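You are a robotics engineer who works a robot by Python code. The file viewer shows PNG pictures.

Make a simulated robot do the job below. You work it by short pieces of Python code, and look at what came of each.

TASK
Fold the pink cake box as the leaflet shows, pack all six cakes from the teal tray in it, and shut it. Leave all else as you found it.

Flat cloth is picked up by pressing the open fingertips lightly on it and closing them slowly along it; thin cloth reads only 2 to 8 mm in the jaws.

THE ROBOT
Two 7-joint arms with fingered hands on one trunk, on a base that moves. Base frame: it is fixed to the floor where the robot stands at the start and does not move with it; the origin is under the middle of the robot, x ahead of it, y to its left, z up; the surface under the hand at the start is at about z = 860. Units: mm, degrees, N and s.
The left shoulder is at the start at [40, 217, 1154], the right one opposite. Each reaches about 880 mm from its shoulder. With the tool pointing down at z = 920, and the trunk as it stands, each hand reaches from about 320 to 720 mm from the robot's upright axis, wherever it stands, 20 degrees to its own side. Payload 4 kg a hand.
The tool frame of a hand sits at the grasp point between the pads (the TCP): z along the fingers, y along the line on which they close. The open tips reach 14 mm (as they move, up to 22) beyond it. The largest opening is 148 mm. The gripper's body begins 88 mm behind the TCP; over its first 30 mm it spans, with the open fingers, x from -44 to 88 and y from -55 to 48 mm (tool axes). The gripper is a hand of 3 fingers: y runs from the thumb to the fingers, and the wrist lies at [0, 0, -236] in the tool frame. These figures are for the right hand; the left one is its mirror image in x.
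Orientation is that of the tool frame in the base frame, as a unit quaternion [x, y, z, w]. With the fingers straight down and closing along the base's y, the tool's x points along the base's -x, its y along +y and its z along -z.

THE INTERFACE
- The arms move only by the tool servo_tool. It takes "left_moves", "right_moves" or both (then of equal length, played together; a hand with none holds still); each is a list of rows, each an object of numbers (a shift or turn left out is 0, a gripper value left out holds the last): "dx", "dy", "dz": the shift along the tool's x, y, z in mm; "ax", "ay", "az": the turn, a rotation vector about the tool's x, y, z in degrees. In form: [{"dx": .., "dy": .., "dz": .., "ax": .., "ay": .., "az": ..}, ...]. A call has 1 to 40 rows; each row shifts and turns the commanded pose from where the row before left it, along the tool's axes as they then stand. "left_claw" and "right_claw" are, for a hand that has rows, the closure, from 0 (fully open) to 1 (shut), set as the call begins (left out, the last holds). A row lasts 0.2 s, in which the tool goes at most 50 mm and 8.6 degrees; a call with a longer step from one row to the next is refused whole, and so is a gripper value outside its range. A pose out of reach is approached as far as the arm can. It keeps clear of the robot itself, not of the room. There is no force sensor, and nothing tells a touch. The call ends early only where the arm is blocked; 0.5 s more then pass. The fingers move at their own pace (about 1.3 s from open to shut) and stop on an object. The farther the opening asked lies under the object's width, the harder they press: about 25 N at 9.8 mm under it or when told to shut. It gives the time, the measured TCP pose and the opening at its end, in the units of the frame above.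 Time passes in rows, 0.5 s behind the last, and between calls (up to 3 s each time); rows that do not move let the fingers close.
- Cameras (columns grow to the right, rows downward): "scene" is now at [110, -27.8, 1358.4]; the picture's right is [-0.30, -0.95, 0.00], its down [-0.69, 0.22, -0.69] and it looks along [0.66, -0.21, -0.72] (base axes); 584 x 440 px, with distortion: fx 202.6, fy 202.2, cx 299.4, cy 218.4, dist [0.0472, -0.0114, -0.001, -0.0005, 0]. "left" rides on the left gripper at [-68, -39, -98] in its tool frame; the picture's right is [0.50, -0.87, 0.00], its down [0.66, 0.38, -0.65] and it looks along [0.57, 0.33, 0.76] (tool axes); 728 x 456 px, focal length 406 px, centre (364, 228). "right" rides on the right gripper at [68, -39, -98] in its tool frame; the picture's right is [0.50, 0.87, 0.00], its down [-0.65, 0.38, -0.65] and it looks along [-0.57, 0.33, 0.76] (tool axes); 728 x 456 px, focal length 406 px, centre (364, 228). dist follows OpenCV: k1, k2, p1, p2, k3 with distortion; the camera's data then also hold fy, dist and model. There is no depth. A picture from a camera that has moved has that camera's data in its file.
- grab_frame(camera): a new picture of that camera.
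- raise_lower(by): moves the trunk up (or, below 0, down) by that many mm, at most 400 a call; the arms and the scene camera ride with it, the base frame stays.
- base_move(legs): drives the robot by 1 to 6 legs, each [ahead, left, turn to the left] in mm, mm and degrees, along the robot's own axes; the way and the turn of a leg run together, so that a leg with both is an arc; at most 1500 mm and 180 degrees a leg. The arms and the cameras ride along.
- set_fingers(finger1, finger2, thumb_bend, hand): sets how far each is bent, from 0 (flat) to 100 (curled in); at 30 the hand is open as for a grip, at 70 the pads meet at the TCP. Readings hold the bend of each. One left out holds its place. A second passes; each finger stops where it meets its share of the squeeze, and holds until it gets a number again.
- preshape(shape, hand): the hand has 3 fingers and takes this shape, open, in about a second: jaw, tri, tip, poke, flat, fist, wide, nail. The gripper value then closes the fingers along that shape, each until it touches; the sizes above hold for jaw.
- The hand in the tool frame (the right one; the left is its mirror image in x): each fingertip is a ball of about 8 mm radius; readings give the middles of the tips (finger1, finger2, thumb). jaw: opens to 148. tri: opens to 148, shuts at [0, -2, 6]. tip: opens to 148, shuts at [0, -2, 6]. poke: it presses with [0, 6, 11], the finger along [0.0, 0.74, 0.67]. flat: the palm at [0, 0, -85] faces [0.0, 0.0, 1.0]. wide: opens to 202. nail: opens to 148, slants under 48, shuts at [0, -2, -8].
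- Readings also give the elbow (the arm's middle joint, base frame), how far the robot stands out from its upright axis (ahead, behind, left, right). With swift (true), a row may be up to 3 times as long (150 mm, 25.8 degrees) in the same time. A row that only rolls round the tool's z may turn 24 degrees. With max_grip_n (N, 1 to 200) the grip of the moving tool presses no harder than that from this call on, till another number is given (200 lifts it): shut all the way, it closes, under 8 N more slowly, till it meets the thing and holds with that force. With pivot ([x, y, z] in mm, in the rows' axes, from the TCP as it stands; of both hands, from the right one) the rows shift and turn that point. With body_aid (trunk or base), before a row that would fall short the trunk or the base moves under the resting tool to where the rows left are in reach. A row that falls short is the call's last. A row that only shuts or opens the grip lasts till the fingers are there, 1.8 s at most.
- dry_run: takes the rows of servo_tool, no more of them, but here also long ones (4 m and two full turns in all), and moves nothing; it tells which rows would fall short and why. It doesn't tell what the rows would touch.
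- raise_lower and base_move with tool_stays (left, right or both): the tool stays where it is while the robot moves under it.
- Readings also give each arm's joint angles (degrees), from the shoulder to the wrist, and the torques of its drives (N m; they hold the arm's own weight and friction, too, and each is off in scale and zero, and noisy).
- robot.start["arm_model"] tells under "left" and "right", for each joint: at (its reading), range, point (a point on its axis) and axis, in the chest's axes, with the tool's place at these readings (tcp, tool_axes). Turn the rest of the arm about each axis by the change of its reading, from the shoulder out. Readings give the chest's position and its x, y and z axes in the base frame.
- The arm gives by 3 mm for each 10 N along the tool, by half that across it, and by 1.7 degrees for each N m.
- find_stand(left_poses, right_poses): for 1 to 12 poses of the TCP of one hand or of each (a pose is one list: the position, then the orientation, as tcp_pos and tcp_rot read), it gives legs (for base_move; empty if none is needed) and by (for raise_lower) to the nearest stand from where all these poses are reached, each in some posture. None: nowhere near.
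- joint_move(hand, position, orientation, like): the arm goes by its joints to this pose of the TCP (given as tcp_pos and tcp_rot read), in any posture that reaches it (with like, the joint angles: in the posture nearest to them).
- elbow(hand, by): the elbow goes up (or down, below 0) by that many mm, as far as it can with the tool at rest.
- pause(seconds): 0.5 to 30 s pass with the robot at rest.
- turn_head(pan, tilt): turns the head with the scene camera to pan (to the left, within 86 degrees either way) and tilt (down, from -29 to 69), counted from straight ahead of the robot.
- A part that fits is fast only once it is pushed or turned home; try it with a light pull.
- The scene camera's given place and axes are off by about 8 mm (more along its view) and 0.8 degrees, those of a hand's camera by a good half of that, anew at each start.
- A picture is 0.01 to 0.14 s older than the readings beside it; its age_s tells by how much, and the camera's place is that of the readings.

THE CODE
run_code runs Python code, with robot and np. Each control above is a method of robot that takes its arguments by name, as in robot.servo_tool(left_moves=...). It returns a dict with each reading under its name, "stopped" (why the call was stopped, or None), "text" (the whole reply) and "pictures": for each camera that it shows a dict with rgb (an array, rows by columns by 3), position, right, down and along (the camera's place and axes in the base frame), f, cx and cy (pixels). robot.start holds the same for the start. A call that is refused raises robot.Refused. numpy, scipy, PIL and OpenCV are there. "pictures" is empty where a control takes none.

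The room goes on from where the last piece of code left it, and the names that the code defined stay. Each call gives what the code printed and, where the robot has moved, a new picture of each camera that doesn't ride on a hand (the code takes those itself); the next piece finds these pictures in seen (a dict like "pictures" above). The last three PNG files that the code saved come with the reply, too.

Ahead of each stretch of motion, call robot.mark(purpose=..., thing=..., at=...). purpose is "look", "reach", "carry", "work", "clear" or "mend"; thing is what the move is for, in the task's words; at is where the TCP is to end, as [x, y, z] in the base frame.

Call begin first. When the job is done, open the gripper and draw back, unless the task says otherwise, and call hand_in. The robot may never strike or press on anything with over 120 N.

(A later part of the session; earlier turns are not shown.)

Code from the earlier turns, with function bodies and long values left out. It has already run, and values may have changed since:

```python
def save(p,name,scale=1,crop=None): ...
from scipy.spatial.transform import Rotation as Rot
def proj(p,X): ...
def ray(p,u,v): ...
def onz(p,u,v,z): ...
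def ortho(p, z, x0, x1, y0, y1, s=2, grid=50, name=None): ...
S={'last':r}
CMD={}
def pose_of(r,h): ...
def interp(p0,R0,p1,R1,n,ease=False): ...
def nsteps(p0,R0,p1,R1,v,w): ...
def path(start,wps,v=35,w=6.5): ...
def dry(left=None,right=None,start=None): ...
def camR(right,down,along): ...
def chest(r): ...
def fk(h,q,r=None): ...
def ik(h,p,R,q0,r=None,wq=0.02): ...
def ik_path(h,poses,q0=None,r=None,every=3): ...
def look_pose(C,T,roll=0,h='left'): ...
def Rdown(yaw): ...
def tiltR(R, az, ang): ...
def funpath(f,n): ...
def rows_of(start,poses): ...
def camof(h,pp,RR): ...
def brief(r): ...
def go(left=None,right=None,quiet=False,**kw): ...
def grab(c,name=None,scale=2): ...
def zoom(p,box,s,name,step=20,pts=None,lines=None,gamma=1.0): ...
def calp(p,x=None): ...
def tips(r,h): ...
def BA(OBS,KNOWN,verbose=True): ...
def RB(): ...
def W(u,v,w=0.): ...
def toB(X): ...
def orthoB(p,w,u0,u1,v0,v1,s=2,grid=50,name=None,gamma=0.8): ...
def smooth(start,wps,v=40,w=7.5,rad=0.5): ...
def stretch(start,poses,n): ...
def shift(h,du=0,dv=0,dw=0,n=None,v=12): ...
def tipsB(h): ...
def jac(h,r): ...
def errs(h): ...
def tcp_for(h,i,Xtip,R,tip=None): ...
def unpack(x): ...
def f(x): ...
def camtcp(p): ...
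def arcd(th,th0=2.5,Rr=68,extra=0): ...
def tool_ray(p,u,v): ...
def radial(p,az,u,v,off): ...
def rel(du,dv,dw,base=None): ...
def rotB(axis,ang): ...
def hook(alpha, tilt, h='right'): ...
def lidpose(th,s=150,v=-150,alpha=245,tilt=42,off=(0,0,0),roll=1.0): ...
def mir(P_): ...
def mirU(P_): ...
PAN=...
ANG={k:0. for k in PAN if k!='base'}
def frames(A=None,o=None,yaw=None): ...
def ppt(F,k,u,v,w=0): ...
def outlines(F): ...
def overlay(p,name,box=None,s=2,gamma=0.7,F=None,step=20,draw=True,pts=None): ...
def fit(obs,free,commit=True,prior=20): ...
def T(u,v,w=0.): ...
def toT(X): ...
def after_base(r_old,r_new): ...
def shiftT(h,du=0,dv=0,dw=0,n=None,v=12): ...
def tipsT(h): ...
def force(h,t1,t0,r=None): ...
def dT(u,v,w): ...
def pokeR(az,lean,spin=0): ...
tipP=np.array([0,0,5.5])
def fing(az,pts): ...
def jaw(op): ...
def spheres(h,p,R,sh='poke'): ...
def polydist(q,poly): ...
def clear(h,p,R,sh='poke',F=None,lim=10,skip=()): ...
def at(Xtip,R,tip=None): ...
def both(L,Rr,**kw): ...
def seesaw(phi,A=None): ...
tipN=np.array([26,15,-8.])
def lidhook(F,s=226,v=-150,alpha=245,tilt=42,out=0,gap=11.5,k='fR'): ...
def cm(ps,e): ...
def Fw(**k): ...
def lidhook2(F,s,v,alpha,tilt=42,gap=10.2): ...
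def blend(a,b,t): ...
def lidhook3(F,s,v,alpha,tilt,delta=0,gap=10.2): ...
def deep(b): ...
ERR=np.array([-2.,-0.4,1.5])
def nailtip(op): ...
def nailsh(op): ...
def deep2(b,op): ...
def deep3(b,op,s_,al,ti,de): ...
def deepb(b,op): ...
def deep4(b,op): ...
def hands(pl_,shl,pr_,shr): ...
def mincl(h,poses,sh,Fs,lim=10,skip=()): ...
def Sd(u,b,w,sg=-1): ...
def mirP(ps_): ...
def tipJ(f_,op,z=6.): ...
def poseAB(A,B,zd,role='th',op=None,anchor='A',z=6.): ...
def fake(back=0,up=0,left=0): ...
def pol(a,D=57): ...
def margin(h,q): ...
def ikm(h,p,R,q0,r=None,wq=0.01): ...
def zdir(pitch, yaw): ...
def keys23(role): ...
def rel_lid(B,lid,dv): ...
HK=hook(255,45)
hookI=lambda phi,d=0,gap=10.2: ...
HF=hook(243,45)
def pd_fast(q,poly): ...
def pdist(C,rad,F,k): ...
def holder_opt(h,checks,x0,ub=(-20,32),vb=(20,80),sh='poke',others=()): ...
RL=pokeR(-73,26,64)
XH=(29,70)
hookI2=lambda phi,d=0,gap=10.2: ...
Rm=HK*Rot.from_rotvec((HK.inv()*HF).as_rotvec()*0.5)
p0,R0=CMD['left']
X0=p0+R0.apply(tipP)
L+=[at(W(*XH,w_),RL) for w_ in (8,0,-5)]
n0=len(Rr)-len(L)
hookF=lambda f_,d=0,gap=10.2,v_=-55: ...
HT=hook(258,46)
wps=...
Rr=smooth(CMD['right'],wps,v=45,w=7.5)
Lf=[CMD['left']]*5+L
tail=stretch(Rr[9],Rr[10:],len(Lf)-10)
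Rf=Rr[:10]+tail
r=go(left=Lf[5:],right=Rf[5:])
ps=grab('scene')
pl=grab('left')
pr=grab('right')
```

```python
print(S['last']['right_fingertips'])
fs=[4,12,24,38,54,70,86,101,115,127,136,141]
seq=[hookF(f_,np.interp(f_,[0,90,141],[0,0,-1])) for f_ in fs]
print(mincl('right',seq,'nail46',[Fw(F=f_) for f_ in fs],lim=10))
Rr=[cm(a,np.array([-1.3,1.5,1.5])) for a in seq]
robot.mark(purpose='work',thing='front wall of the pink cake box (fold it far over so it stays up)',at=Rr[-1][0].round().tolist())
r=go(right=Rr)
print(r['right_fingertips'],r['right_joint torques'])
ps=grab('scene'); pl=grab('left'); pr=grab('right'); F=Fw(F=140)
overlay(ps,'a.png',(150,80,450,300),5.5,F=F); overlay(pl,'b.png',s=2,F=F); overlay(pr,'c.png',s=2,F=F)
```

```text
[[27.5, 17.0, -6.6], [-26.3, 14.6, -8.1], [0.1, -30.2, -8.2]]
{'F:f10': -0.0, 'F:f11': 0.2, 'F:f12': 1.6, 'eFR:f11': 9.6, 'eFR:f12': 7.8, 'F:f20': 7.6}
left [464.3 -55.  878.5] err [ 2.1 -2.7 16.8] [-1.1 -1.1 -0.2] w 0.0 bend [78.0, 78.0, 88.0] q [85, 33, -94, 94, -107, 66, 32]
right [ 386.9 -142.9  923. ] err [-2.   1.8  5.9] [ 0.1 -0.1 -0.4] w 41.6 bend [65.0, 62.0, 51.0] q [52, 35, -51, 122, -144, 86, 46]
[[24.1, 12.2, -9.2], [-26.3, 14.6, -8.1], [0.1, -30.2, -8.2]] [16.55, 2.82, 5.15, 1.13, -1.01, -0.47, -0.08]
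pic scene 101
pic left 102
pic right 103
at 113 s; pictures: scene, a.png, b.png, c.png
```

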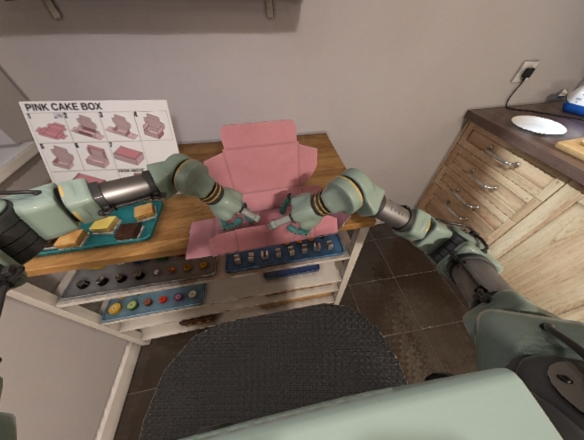

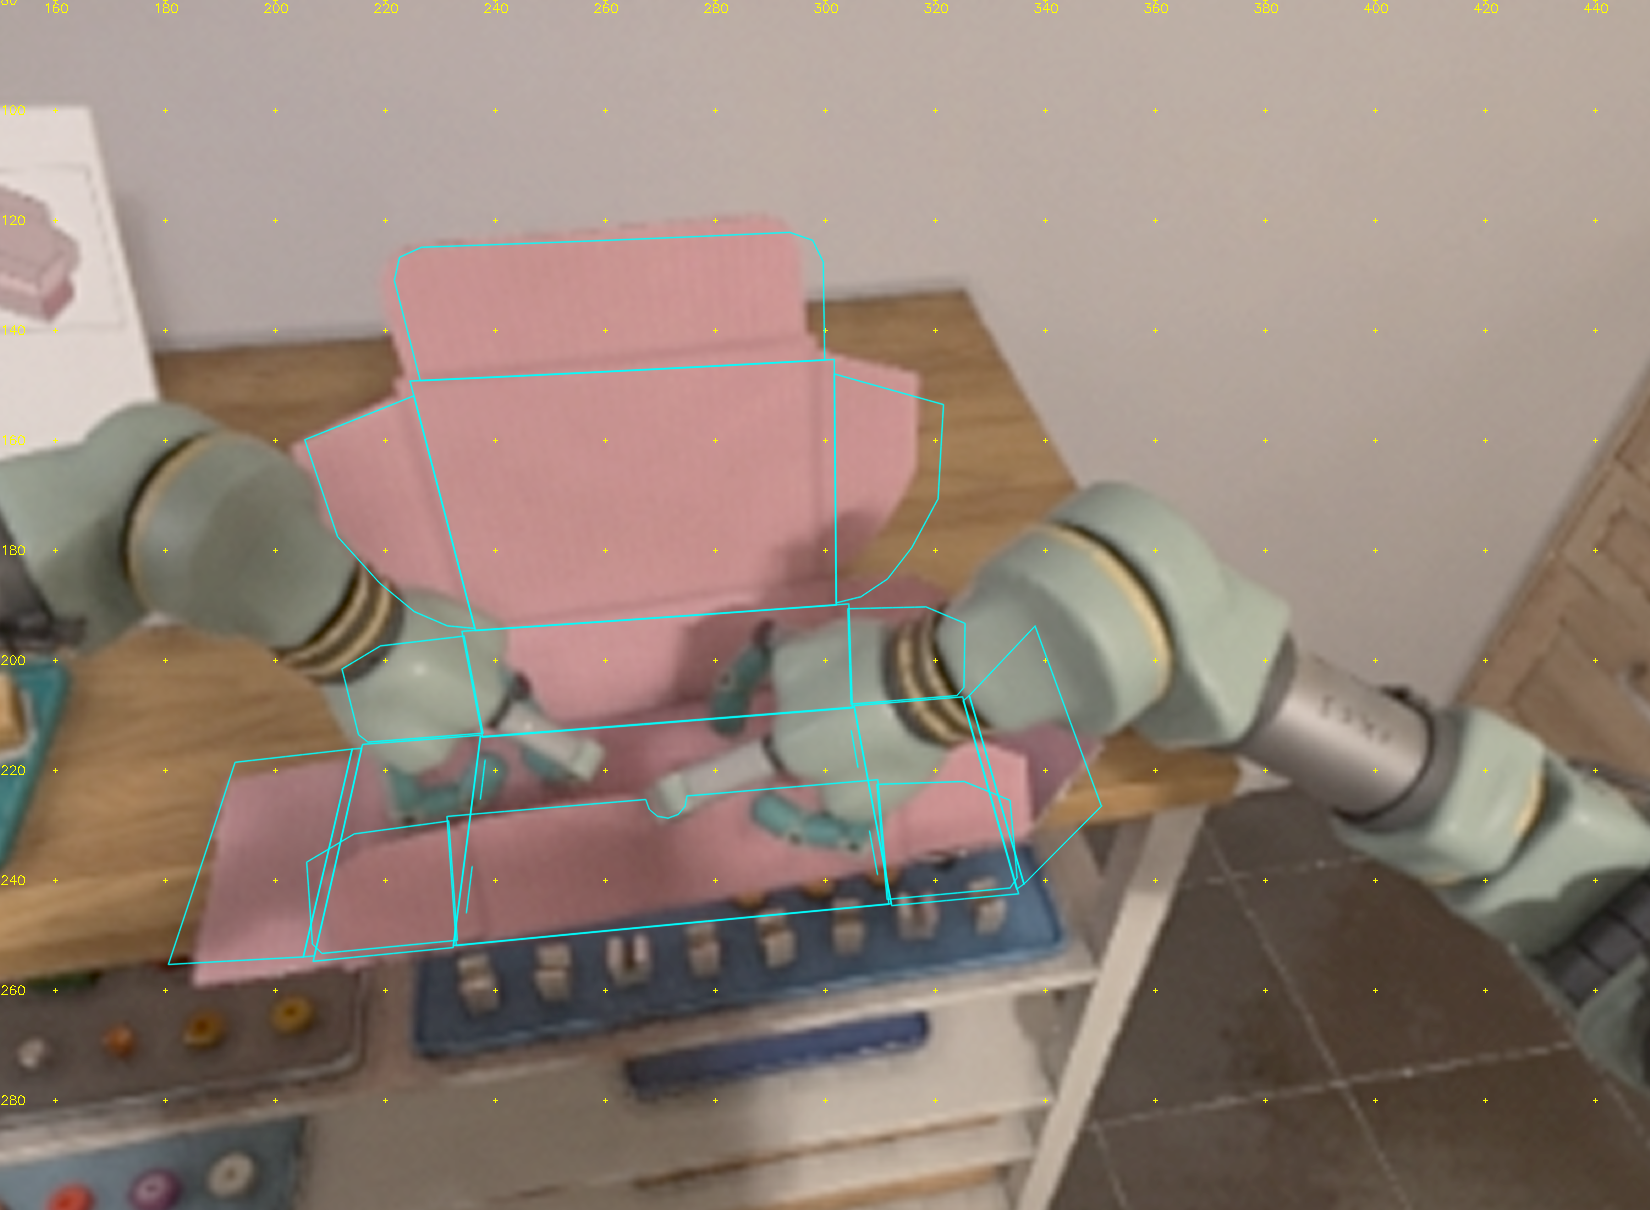

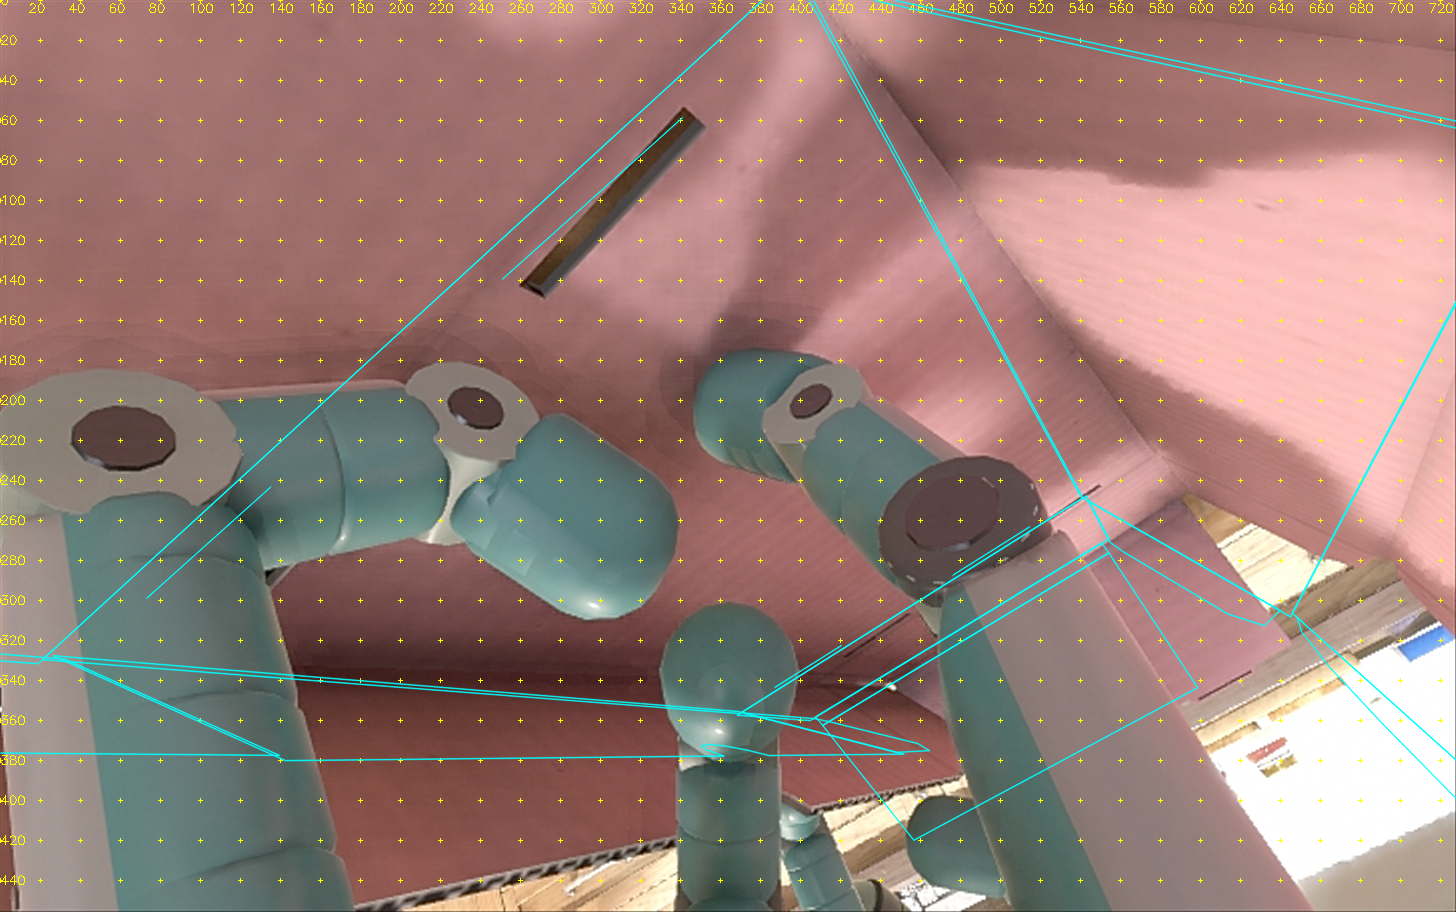

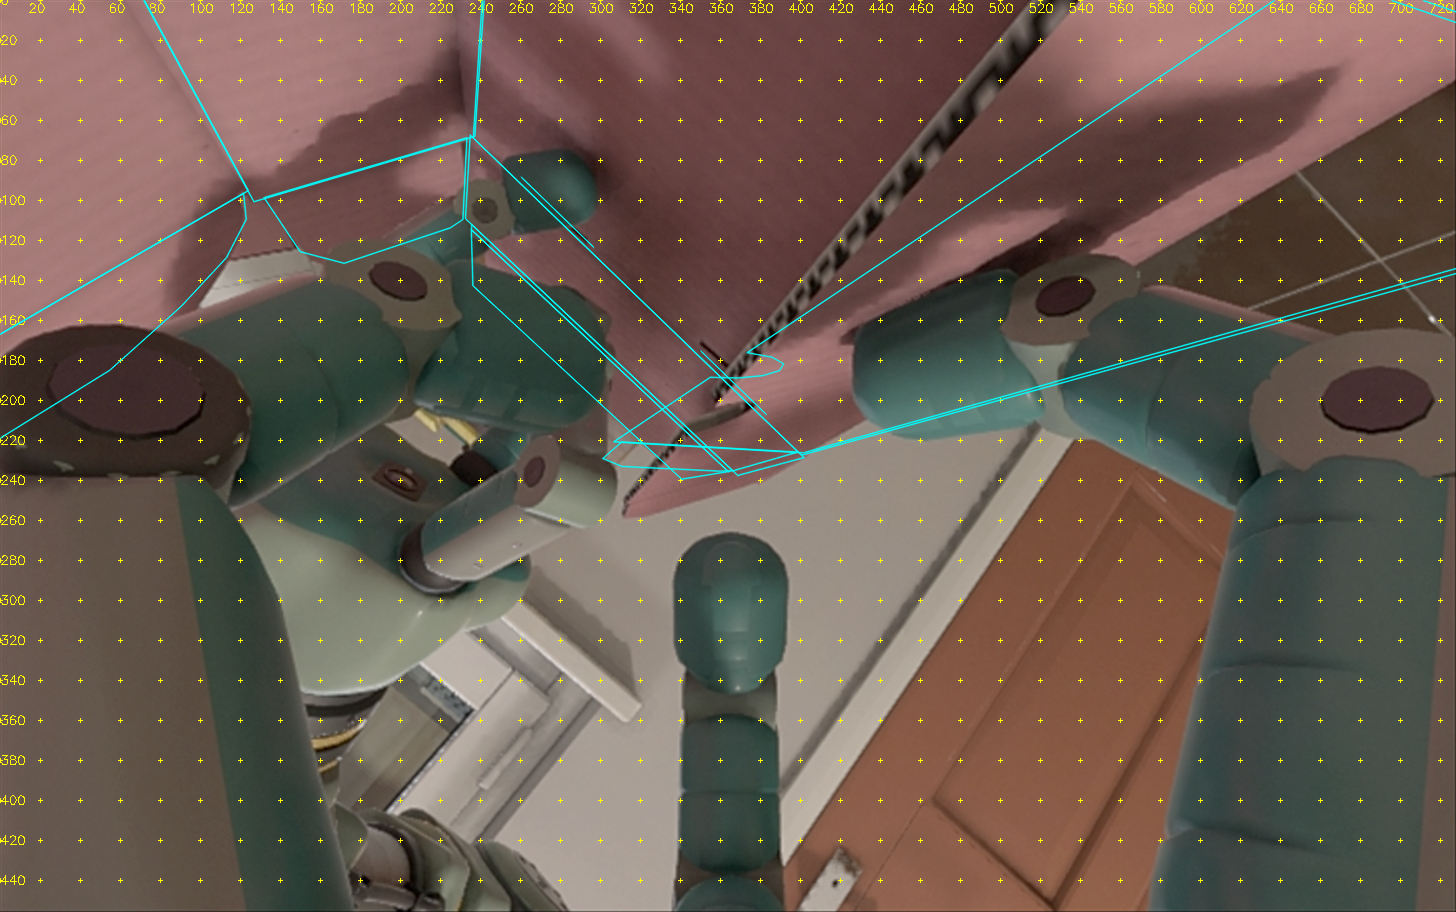

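```python
zoom(ps,(175,110,365,270),8.5,'a.png',step=10,gamma=0.7)
zoom(pl,(180,200,728,456),3.2,'b.png',step=20,gamma=0.6)
zoom(pr,(180,0,728,300),3.2,'c.png',step=20,gamma=0.6)
print(r['left_joint torques'],r['left_fingertips'],tipsB('left'),tipsB('right'))
```

```text
[4.56, 1.75, -3.53, -0.28, -0.8, 1.73, 0.09] [[-16.6, 8.7, -31.5], [16.0, 10.1, -31.9], [0.5, -2.4, 6.3]] [[19.1 98.9 36.1]
 [13.1 69.7 49.4]
 [34.  66.8 11.8]] [[-39.2 -54.2  48.6]
 [-49.3 -14.4  77.8]
 [ -3.3 -38.6  77.7]]
at 113 s; pictures: a.png, b.png, c.png
```

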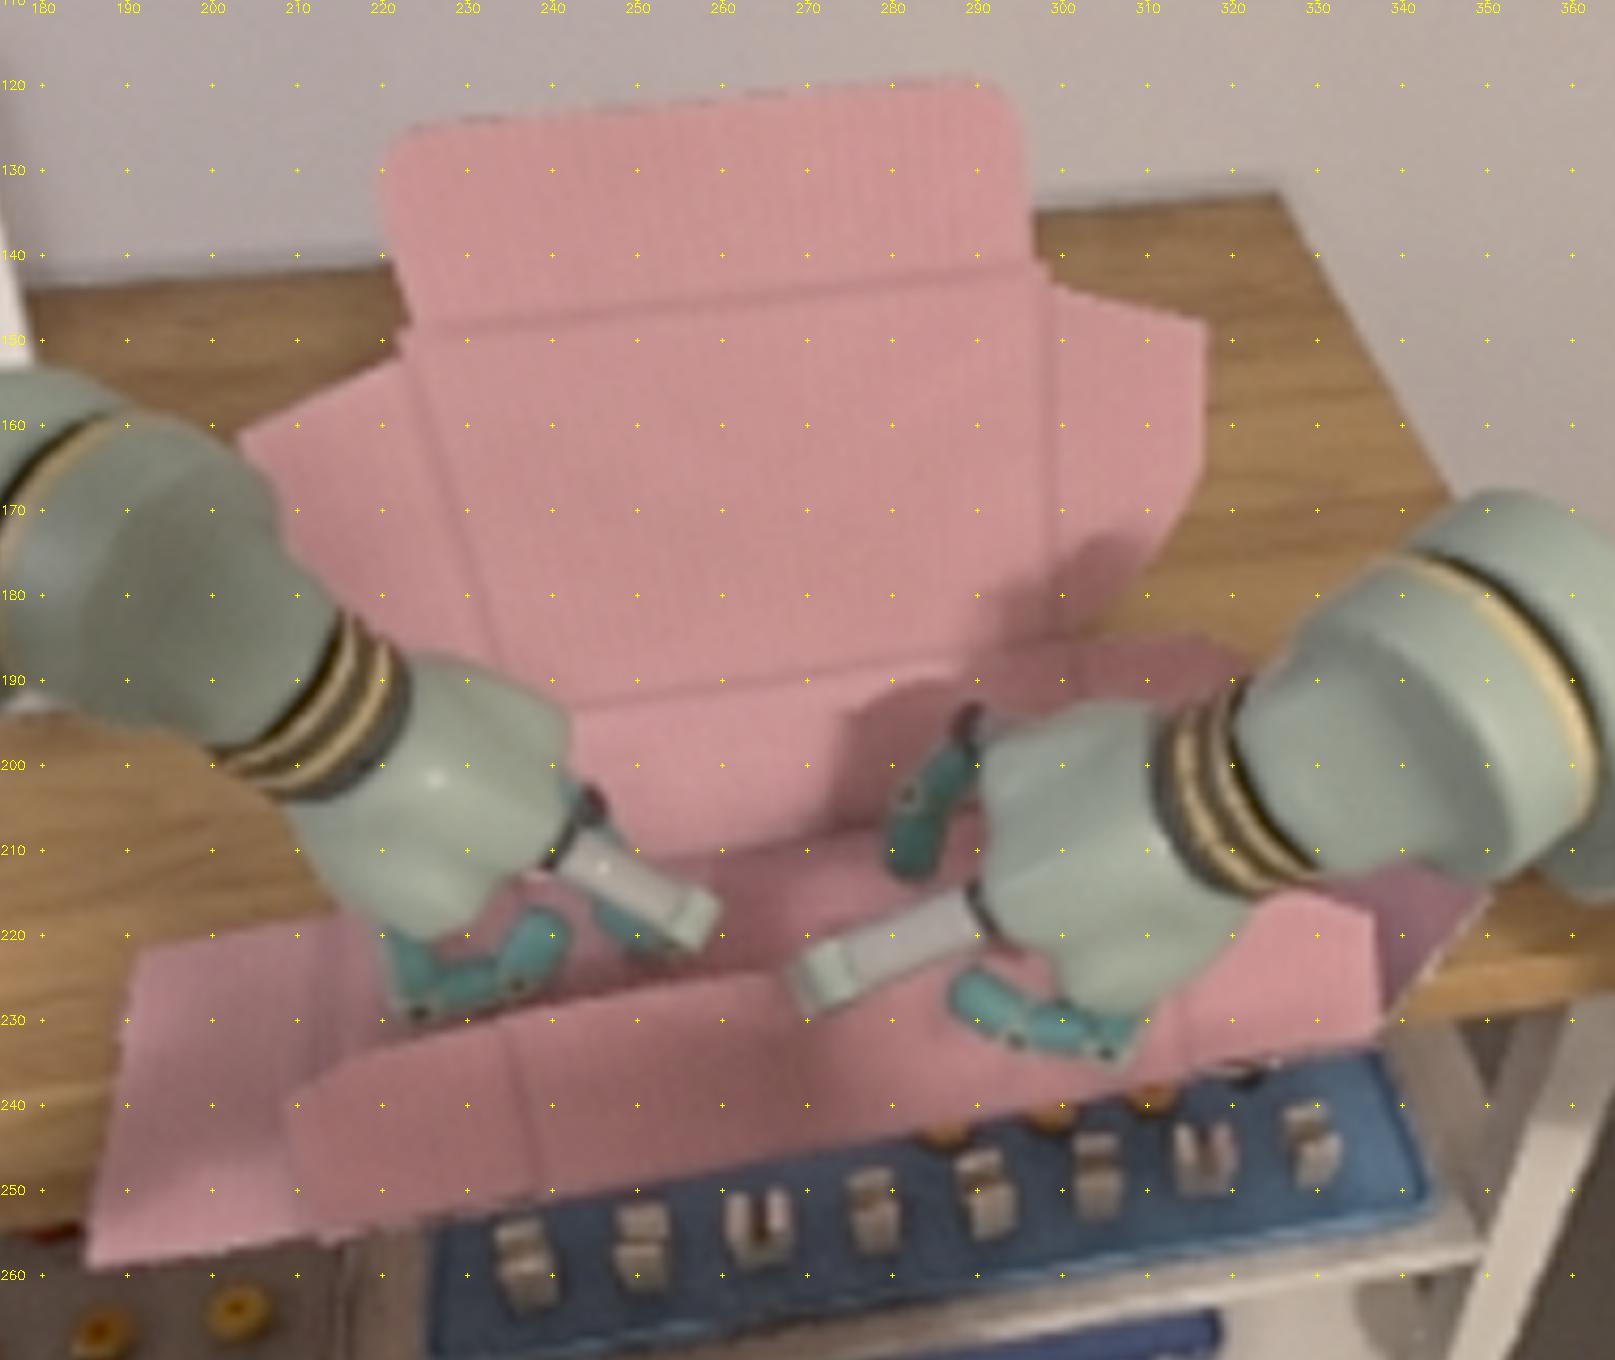

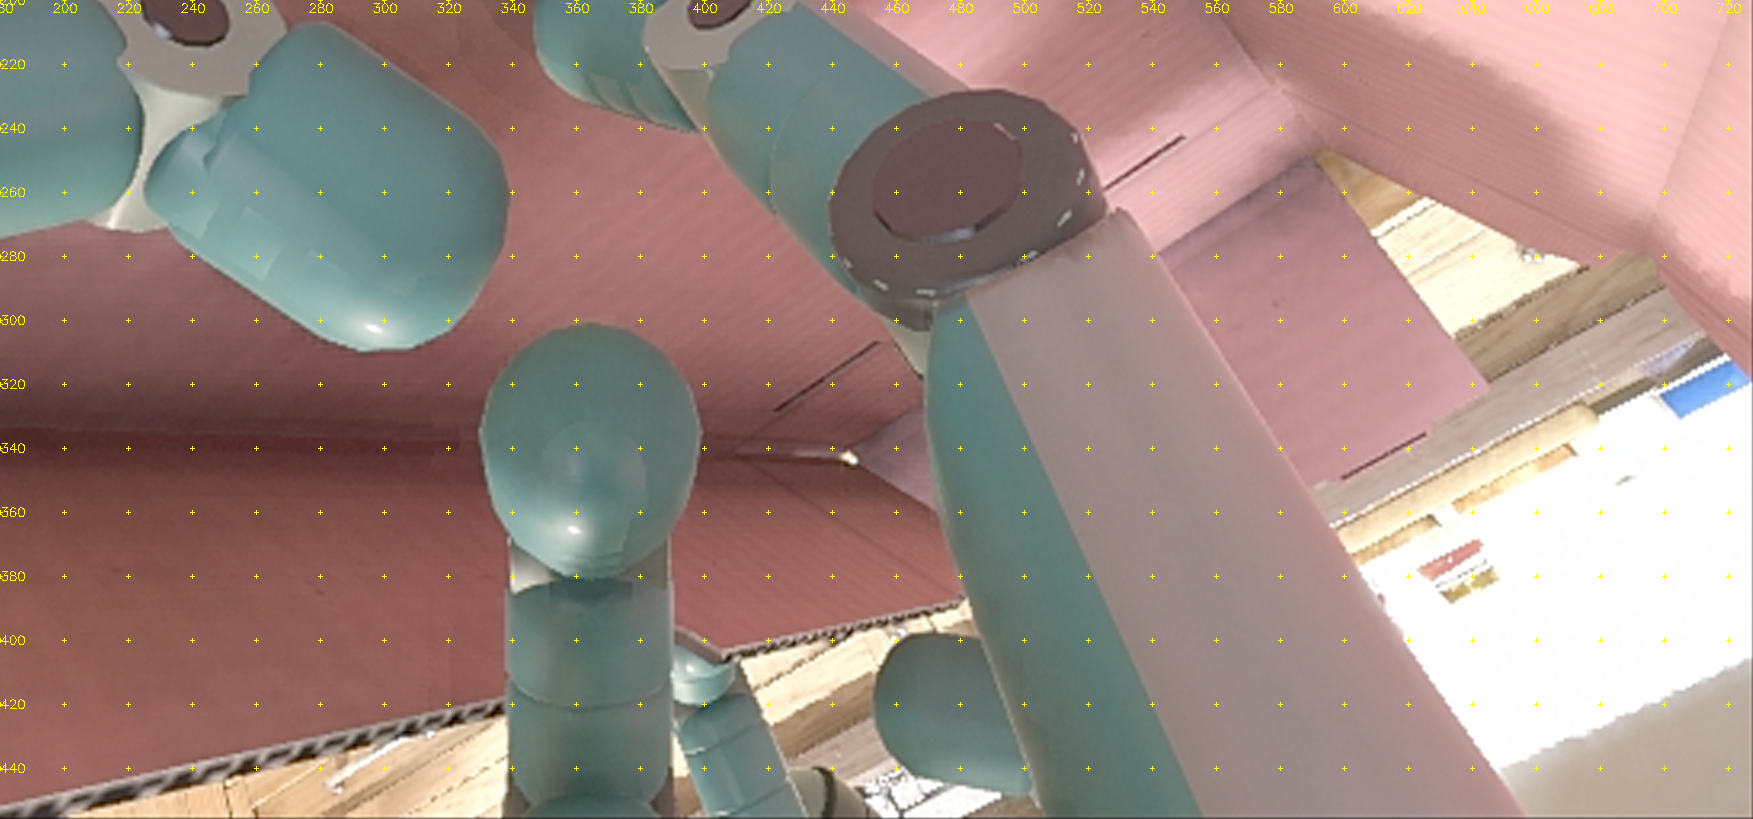

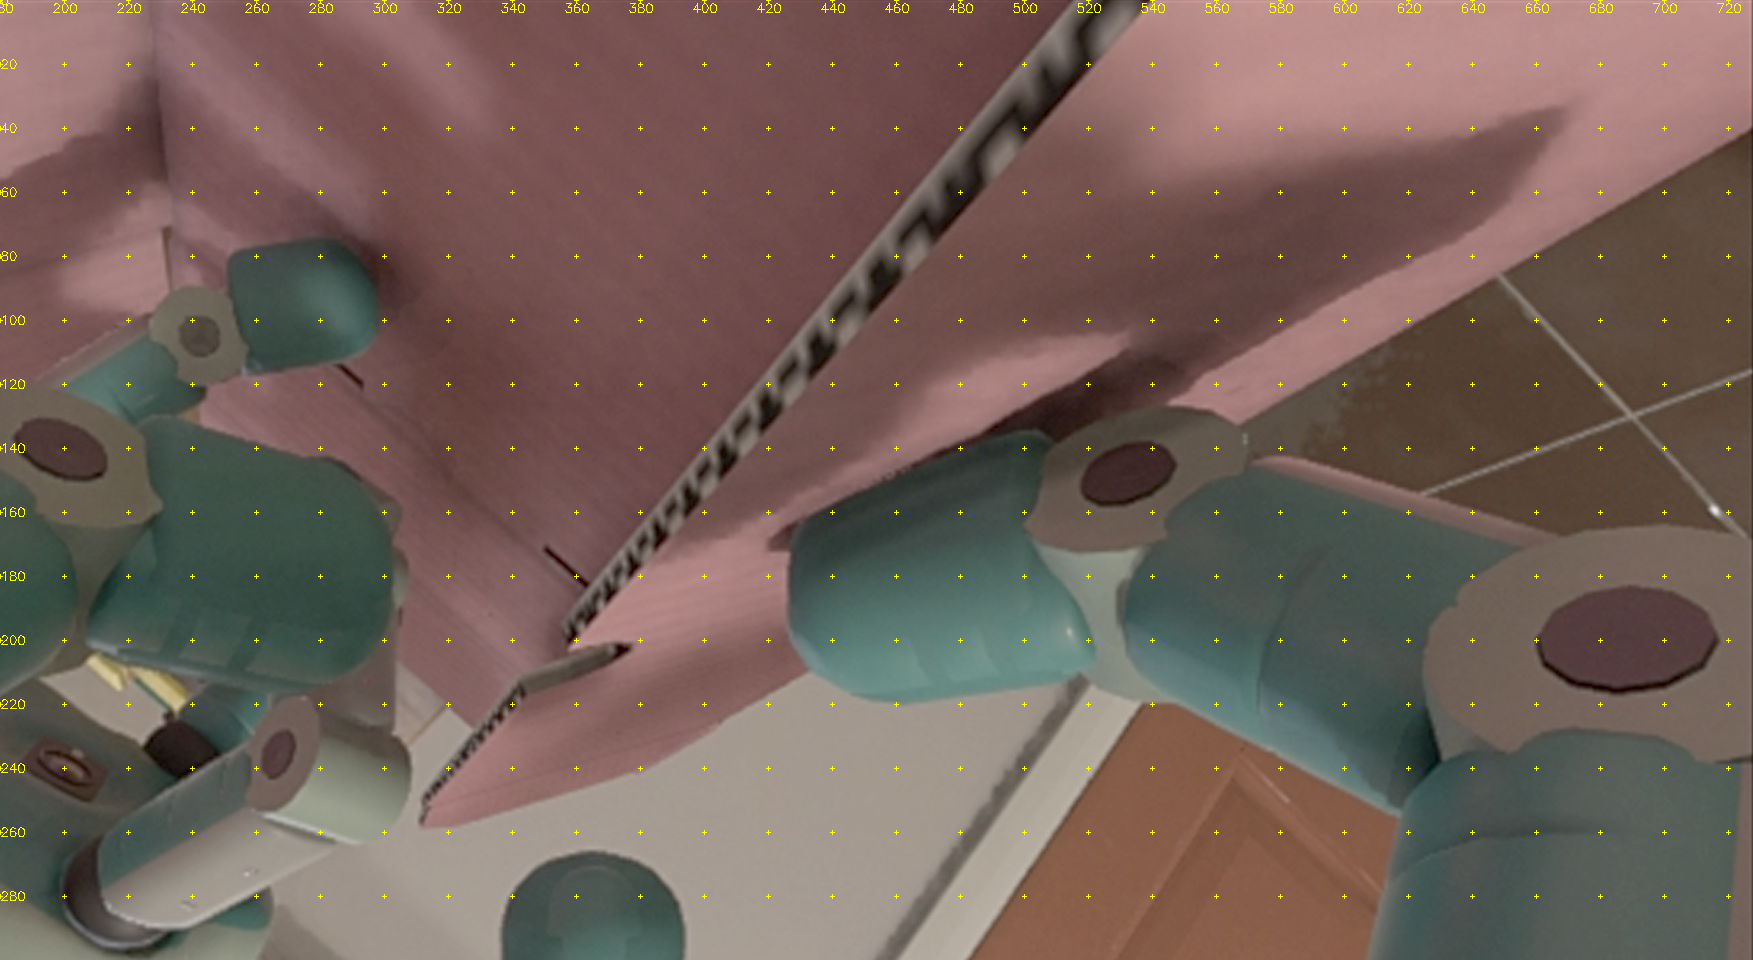

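```python
ANG.update(F=125)
A,o,yaw=fit({102:{('base',56,110):(348,58),('base',24.5,110):(266,145),'sRBb':(550,242),'sRFf':(422,329),'sRFb':(455,307),'ROb':(590,247),'RIb':(646,322),'nR':(406,405)},
 103:{'nR':(357,201),'nL':(343,214),'LFEa':(312,258),'sLFb':(350,171),'sLBf':(293,120)},
 101:{'Lfa':(203,161.3),'Rfa':(317,148),'lidFL':(222,149.3),'lidFR':(298.3,141.3),'LIf':(185.3,259.3),'LIb':(191.5,222),'LFEa':(208.5,239.5),'RFEa':(336.5,217.5),'FWl':(233.5,229.5),'RFEc':(337.7,231)}},['F','B','x','y','z','yaw','pitch','roll','eFL','eFR','sR'],commit=False)
F=frames(A,o,yaw)
overlay(ps,'a.png',(150,80,450,300),5.5,F=F); overlay(pl,'b.png',s=2,F=F); overlay(pr,'c.png',s=2,F=F)
print([toT(ppt(F,'base',a,b)).round(1).tolist() for a,b in PAN['base'][3]])
```

```text
res [0.2, 0.3, 0.9, 0.0, -0.7, 0.1, -0.2, -0.1, -0.5, -0.1, 0.9, -0.6, -0.1, 0.1, -0.1, 0.5, -0.4, -0.3, 0.1, 0.1, 3.8, -0.3, 0.7, -0.0, 1.0, 0.1, -0.7, -0.1, -0.2, 0.2, 0.3, 0.2, -1.2, 0.2, -0.6, -0.3, -0.1, 0.0, -1.0, -0.4, -0.0, 0.3, -0.3, -1.0, -0.3, 0.0]
[ 433.6 -126.1  862.5] -4.48 {'F': np.float64(122.3), 'eFL': np.float64(-0.6), 'eFR': np.float64(-8.5), 'B': np.float64(68.5), 'lid': np.float64(14.4), 'sR': np.float64(53.6), 'iR': 10, 'pitch': np.float64(-0.4), 'roll': np.float64(-0.1)}
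[[-261.3, 80.8, 1.0], [-249.9, -151.0, 1.4], [-98.1, -143.5, 0.4], [-109.5, 88.2, -0.0]]
at 113 s; pictures: a.png, b.png, c.png
```

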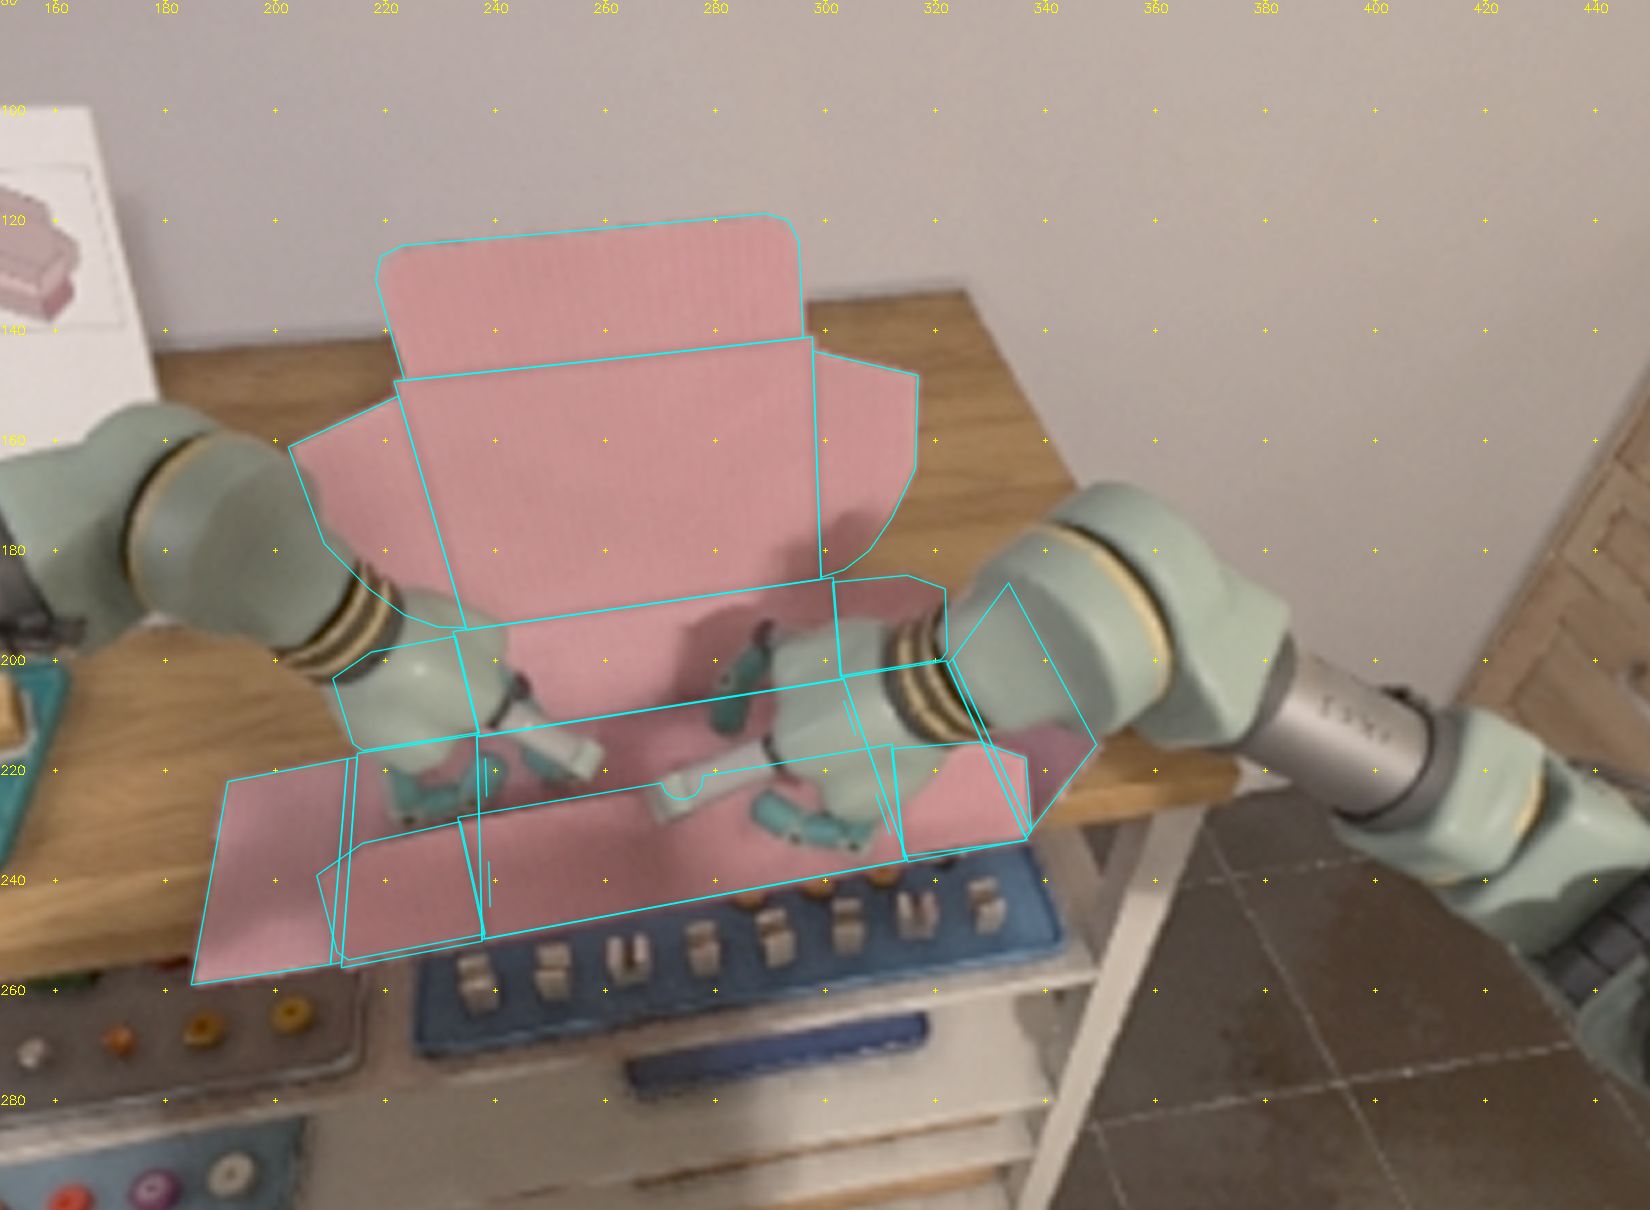

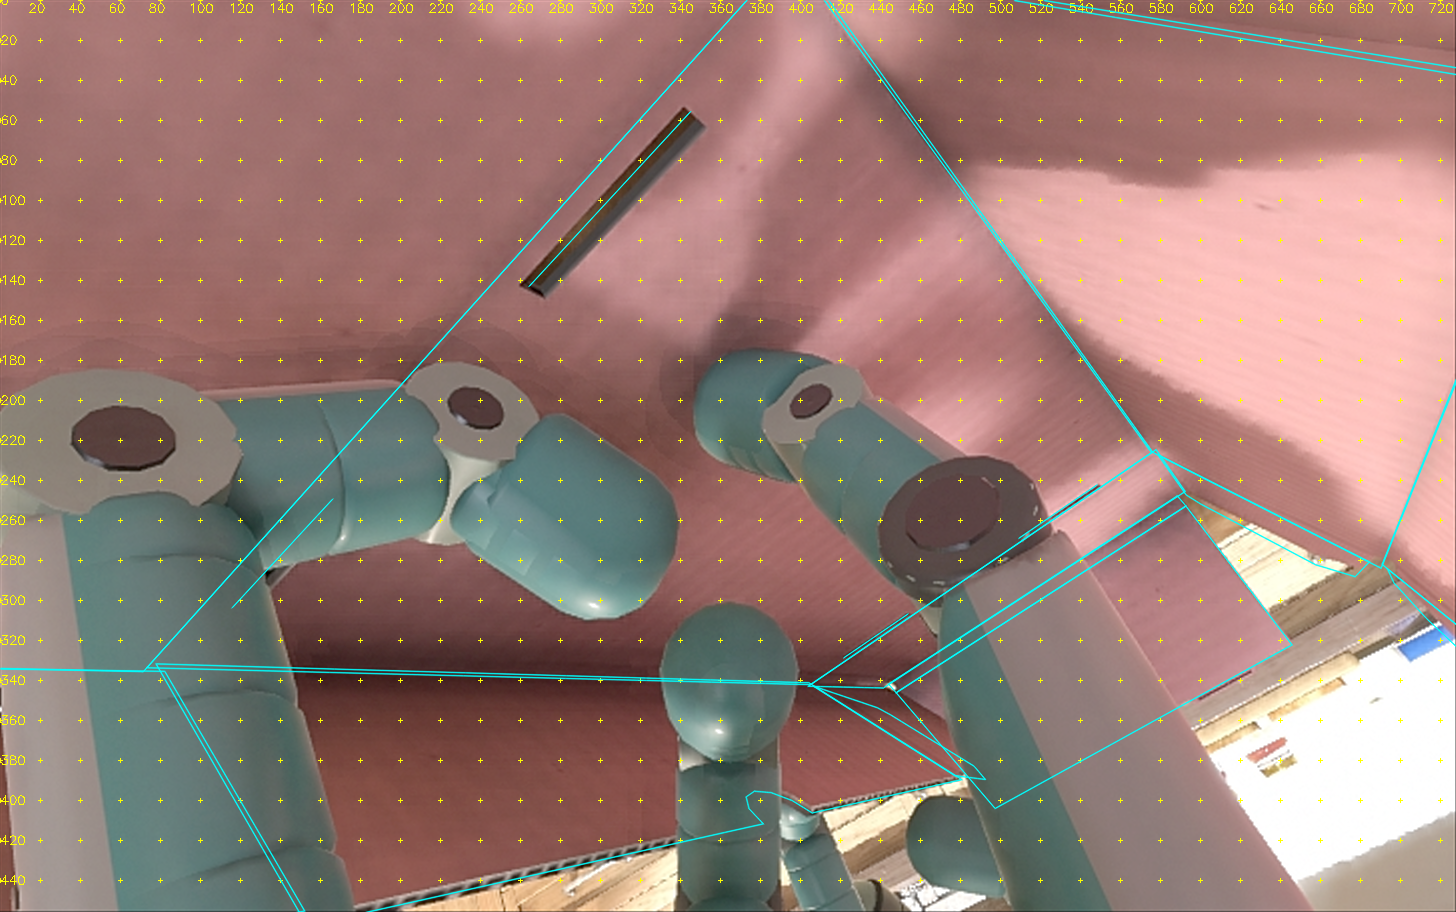

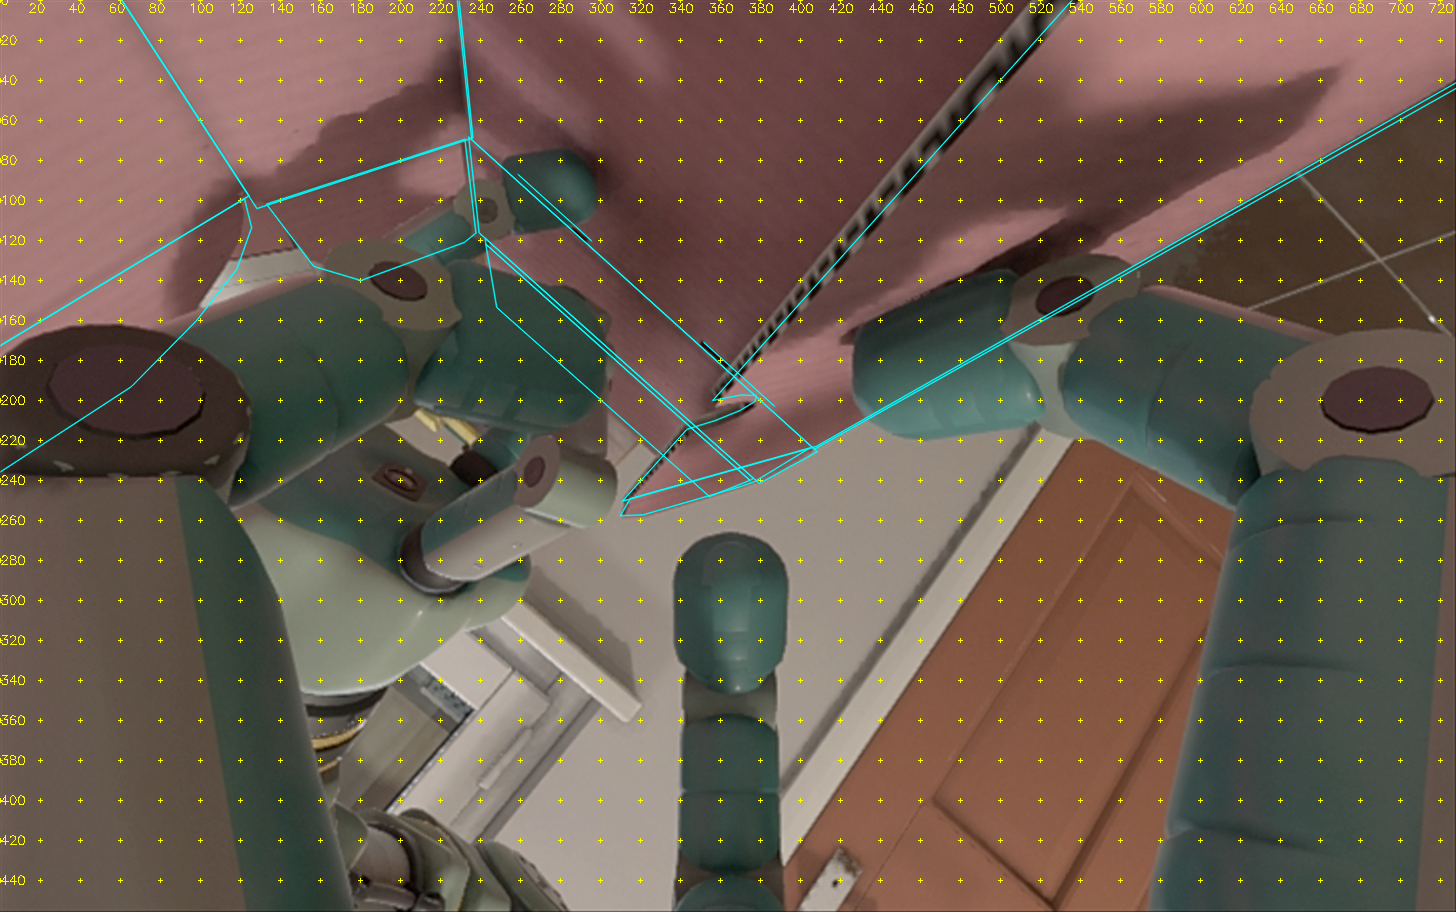

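```python
ANG.update(F=122,sR=52,B=68)
A,o,yaw=fit({102:{('base',56,110):(348,58),('base',24.5,110):(266,145),'sRBb':(550,242),'sRFf':(422,329),'sRFb':(455,307),'ROb':(590,247),'RIb':(646,322),'nR':(406,405)},
 103:{'nR':(357,201),'nL':(343,214),'LFEa':(312,258),'sLFb':(350,171),'sLBf':(293,120)},
 101:{'Lfa':(203,161.3),'Rfa':(317,148),'lidFL':(222,149.3),'lidFR':(298.3,141.3),'LIf':(185.3,259.3),'LIb':(191.5,222),'LFEa':(208.5,239.5),'RFEa':(336.5,217.5),'FWl':(233.5,229.5)}},['F','B','x','y','yaw','sR'],commit=True)
F=frames(); p_,R_=pose_of(S['last'],'right'); Xa=camtcp(pr)+R_.apply(S['last']['right_fingertips'][0])
loc=(Xa-F['F'][1])@F['F'][0]; print(loc.round(1), toB(Xa).round(1), (camtcp(pr)-CMD['right'][0]).round(1), (camtcp(pl)-CMD['left'][0]).round(1))
pc_,Rc=CMD['right']
def Fstep(f_): return (pc_+ppt(Fw(F=f_),'F',*loc)-ppt(F,'F',*loc),Rc)
Rr=[Fstep(f_) for f_ in (128,135,140,143)]
print(mincl('right',[(a[0]+[-2,2,4],a[1]) for a in Rr],'nail46',[Fw(F=f_) for f_ in (128,135,140,143)],lim=10), clear('left',*pose_of(S['last'],'left'),F=Fw(F=143),lim=15,skip=('base',)))
```

```text
res [0.3, 0.1, 0.9, -0.4, -0.7, -0.3, -0.3, -0.8, -0.6, -0.7, 0.9, -0.9, -0.1, 0.1, -0.6, 0.2, 0.7, -0.5, 1.1, 0.0, 4.0, -0.7, 0.9, -0.3, 1.1, -0.1, -0.5, -0.2, -0.1, 0.3, 0.4, 0.2, -1.1, 0.3, -0.5, -0.2, -0.2, -0.0, -0.8, -0.3, -1.0, -0.3, -0.2, -0.7]
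[ 433.8 -126.1  861.8] -4.42 {'F': np.float64(121.9), 'B': np.float64(68.1), 'lid': np.float64(14.4), 'sR': np.float64(55.0), 'iR': 10}
[-127.   -41.6   -9.1] [-56.5 -41.6  47.5] [-0.   2.4  4.8] [ 1.6 -2.2 15.5]
{'F:f10': -1.8, 'F:f11': -0.9} {'F:f20': 9.7, 'F:f21': 9.7, 'oL:f10': 14.6, 'oL:f11': 14.6, 'table:th0': 5.5}
at 113 s; pictures: none, as the robot has not moved
```

```python
robot.mark(purpose='work',thing='front wall of the pink cake box (fold it far over so it stays up)',at=Rr[-1][0].round().tolist())
r=go(right=Rr)
print(r['right_fingertips'],r['right_joint torques'])
ps=grab('scene'); pl=grab('left'); pr=grab('right'); F=Fw(F=140)
overlay(ps,'a.png',(150,80,450,300),5.5,F=F); overlay(pl,'b.png',s=2,F=F); overlay(pr,'c.png',s=2,F=F)
print((camtcp(pr)-CMD['right'][0]).round(1), (camtcp(pl)-CMD['left'][0]).round(1))
```

```text
left [463.9 -56.3 879. ] err [ 1.7 -4.  17.3] [-1.  -1.4 -0.2] w 0.0 bend [78.0, 78.0, 89.0] q [85, 33, -94, 93, -107, 66, 31]
right [ 401.8 -146.8  914.4] err [-3.  -0.8  7.6] [-0.2  0.5 -0.4] w 43.0 bend [62.0, 62.0, 51.0] q [52, 35, -51, 118, -143, 85, 44]
[[25.6, 16.7, -9.4], [-26.3, 14.6, -8.1], [0.1, -30.2, -8.2]] [15.04, 2.02, 4.74, -0.89, -2.27, -1.5, -0.07]
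pic scene 104
pic left 105
pic right 106
[-3.9 -0.2  8. ] [ 3.  -3.7 17.1]
at 114 s; pictures: scene, a.png, b.png, c.png
```

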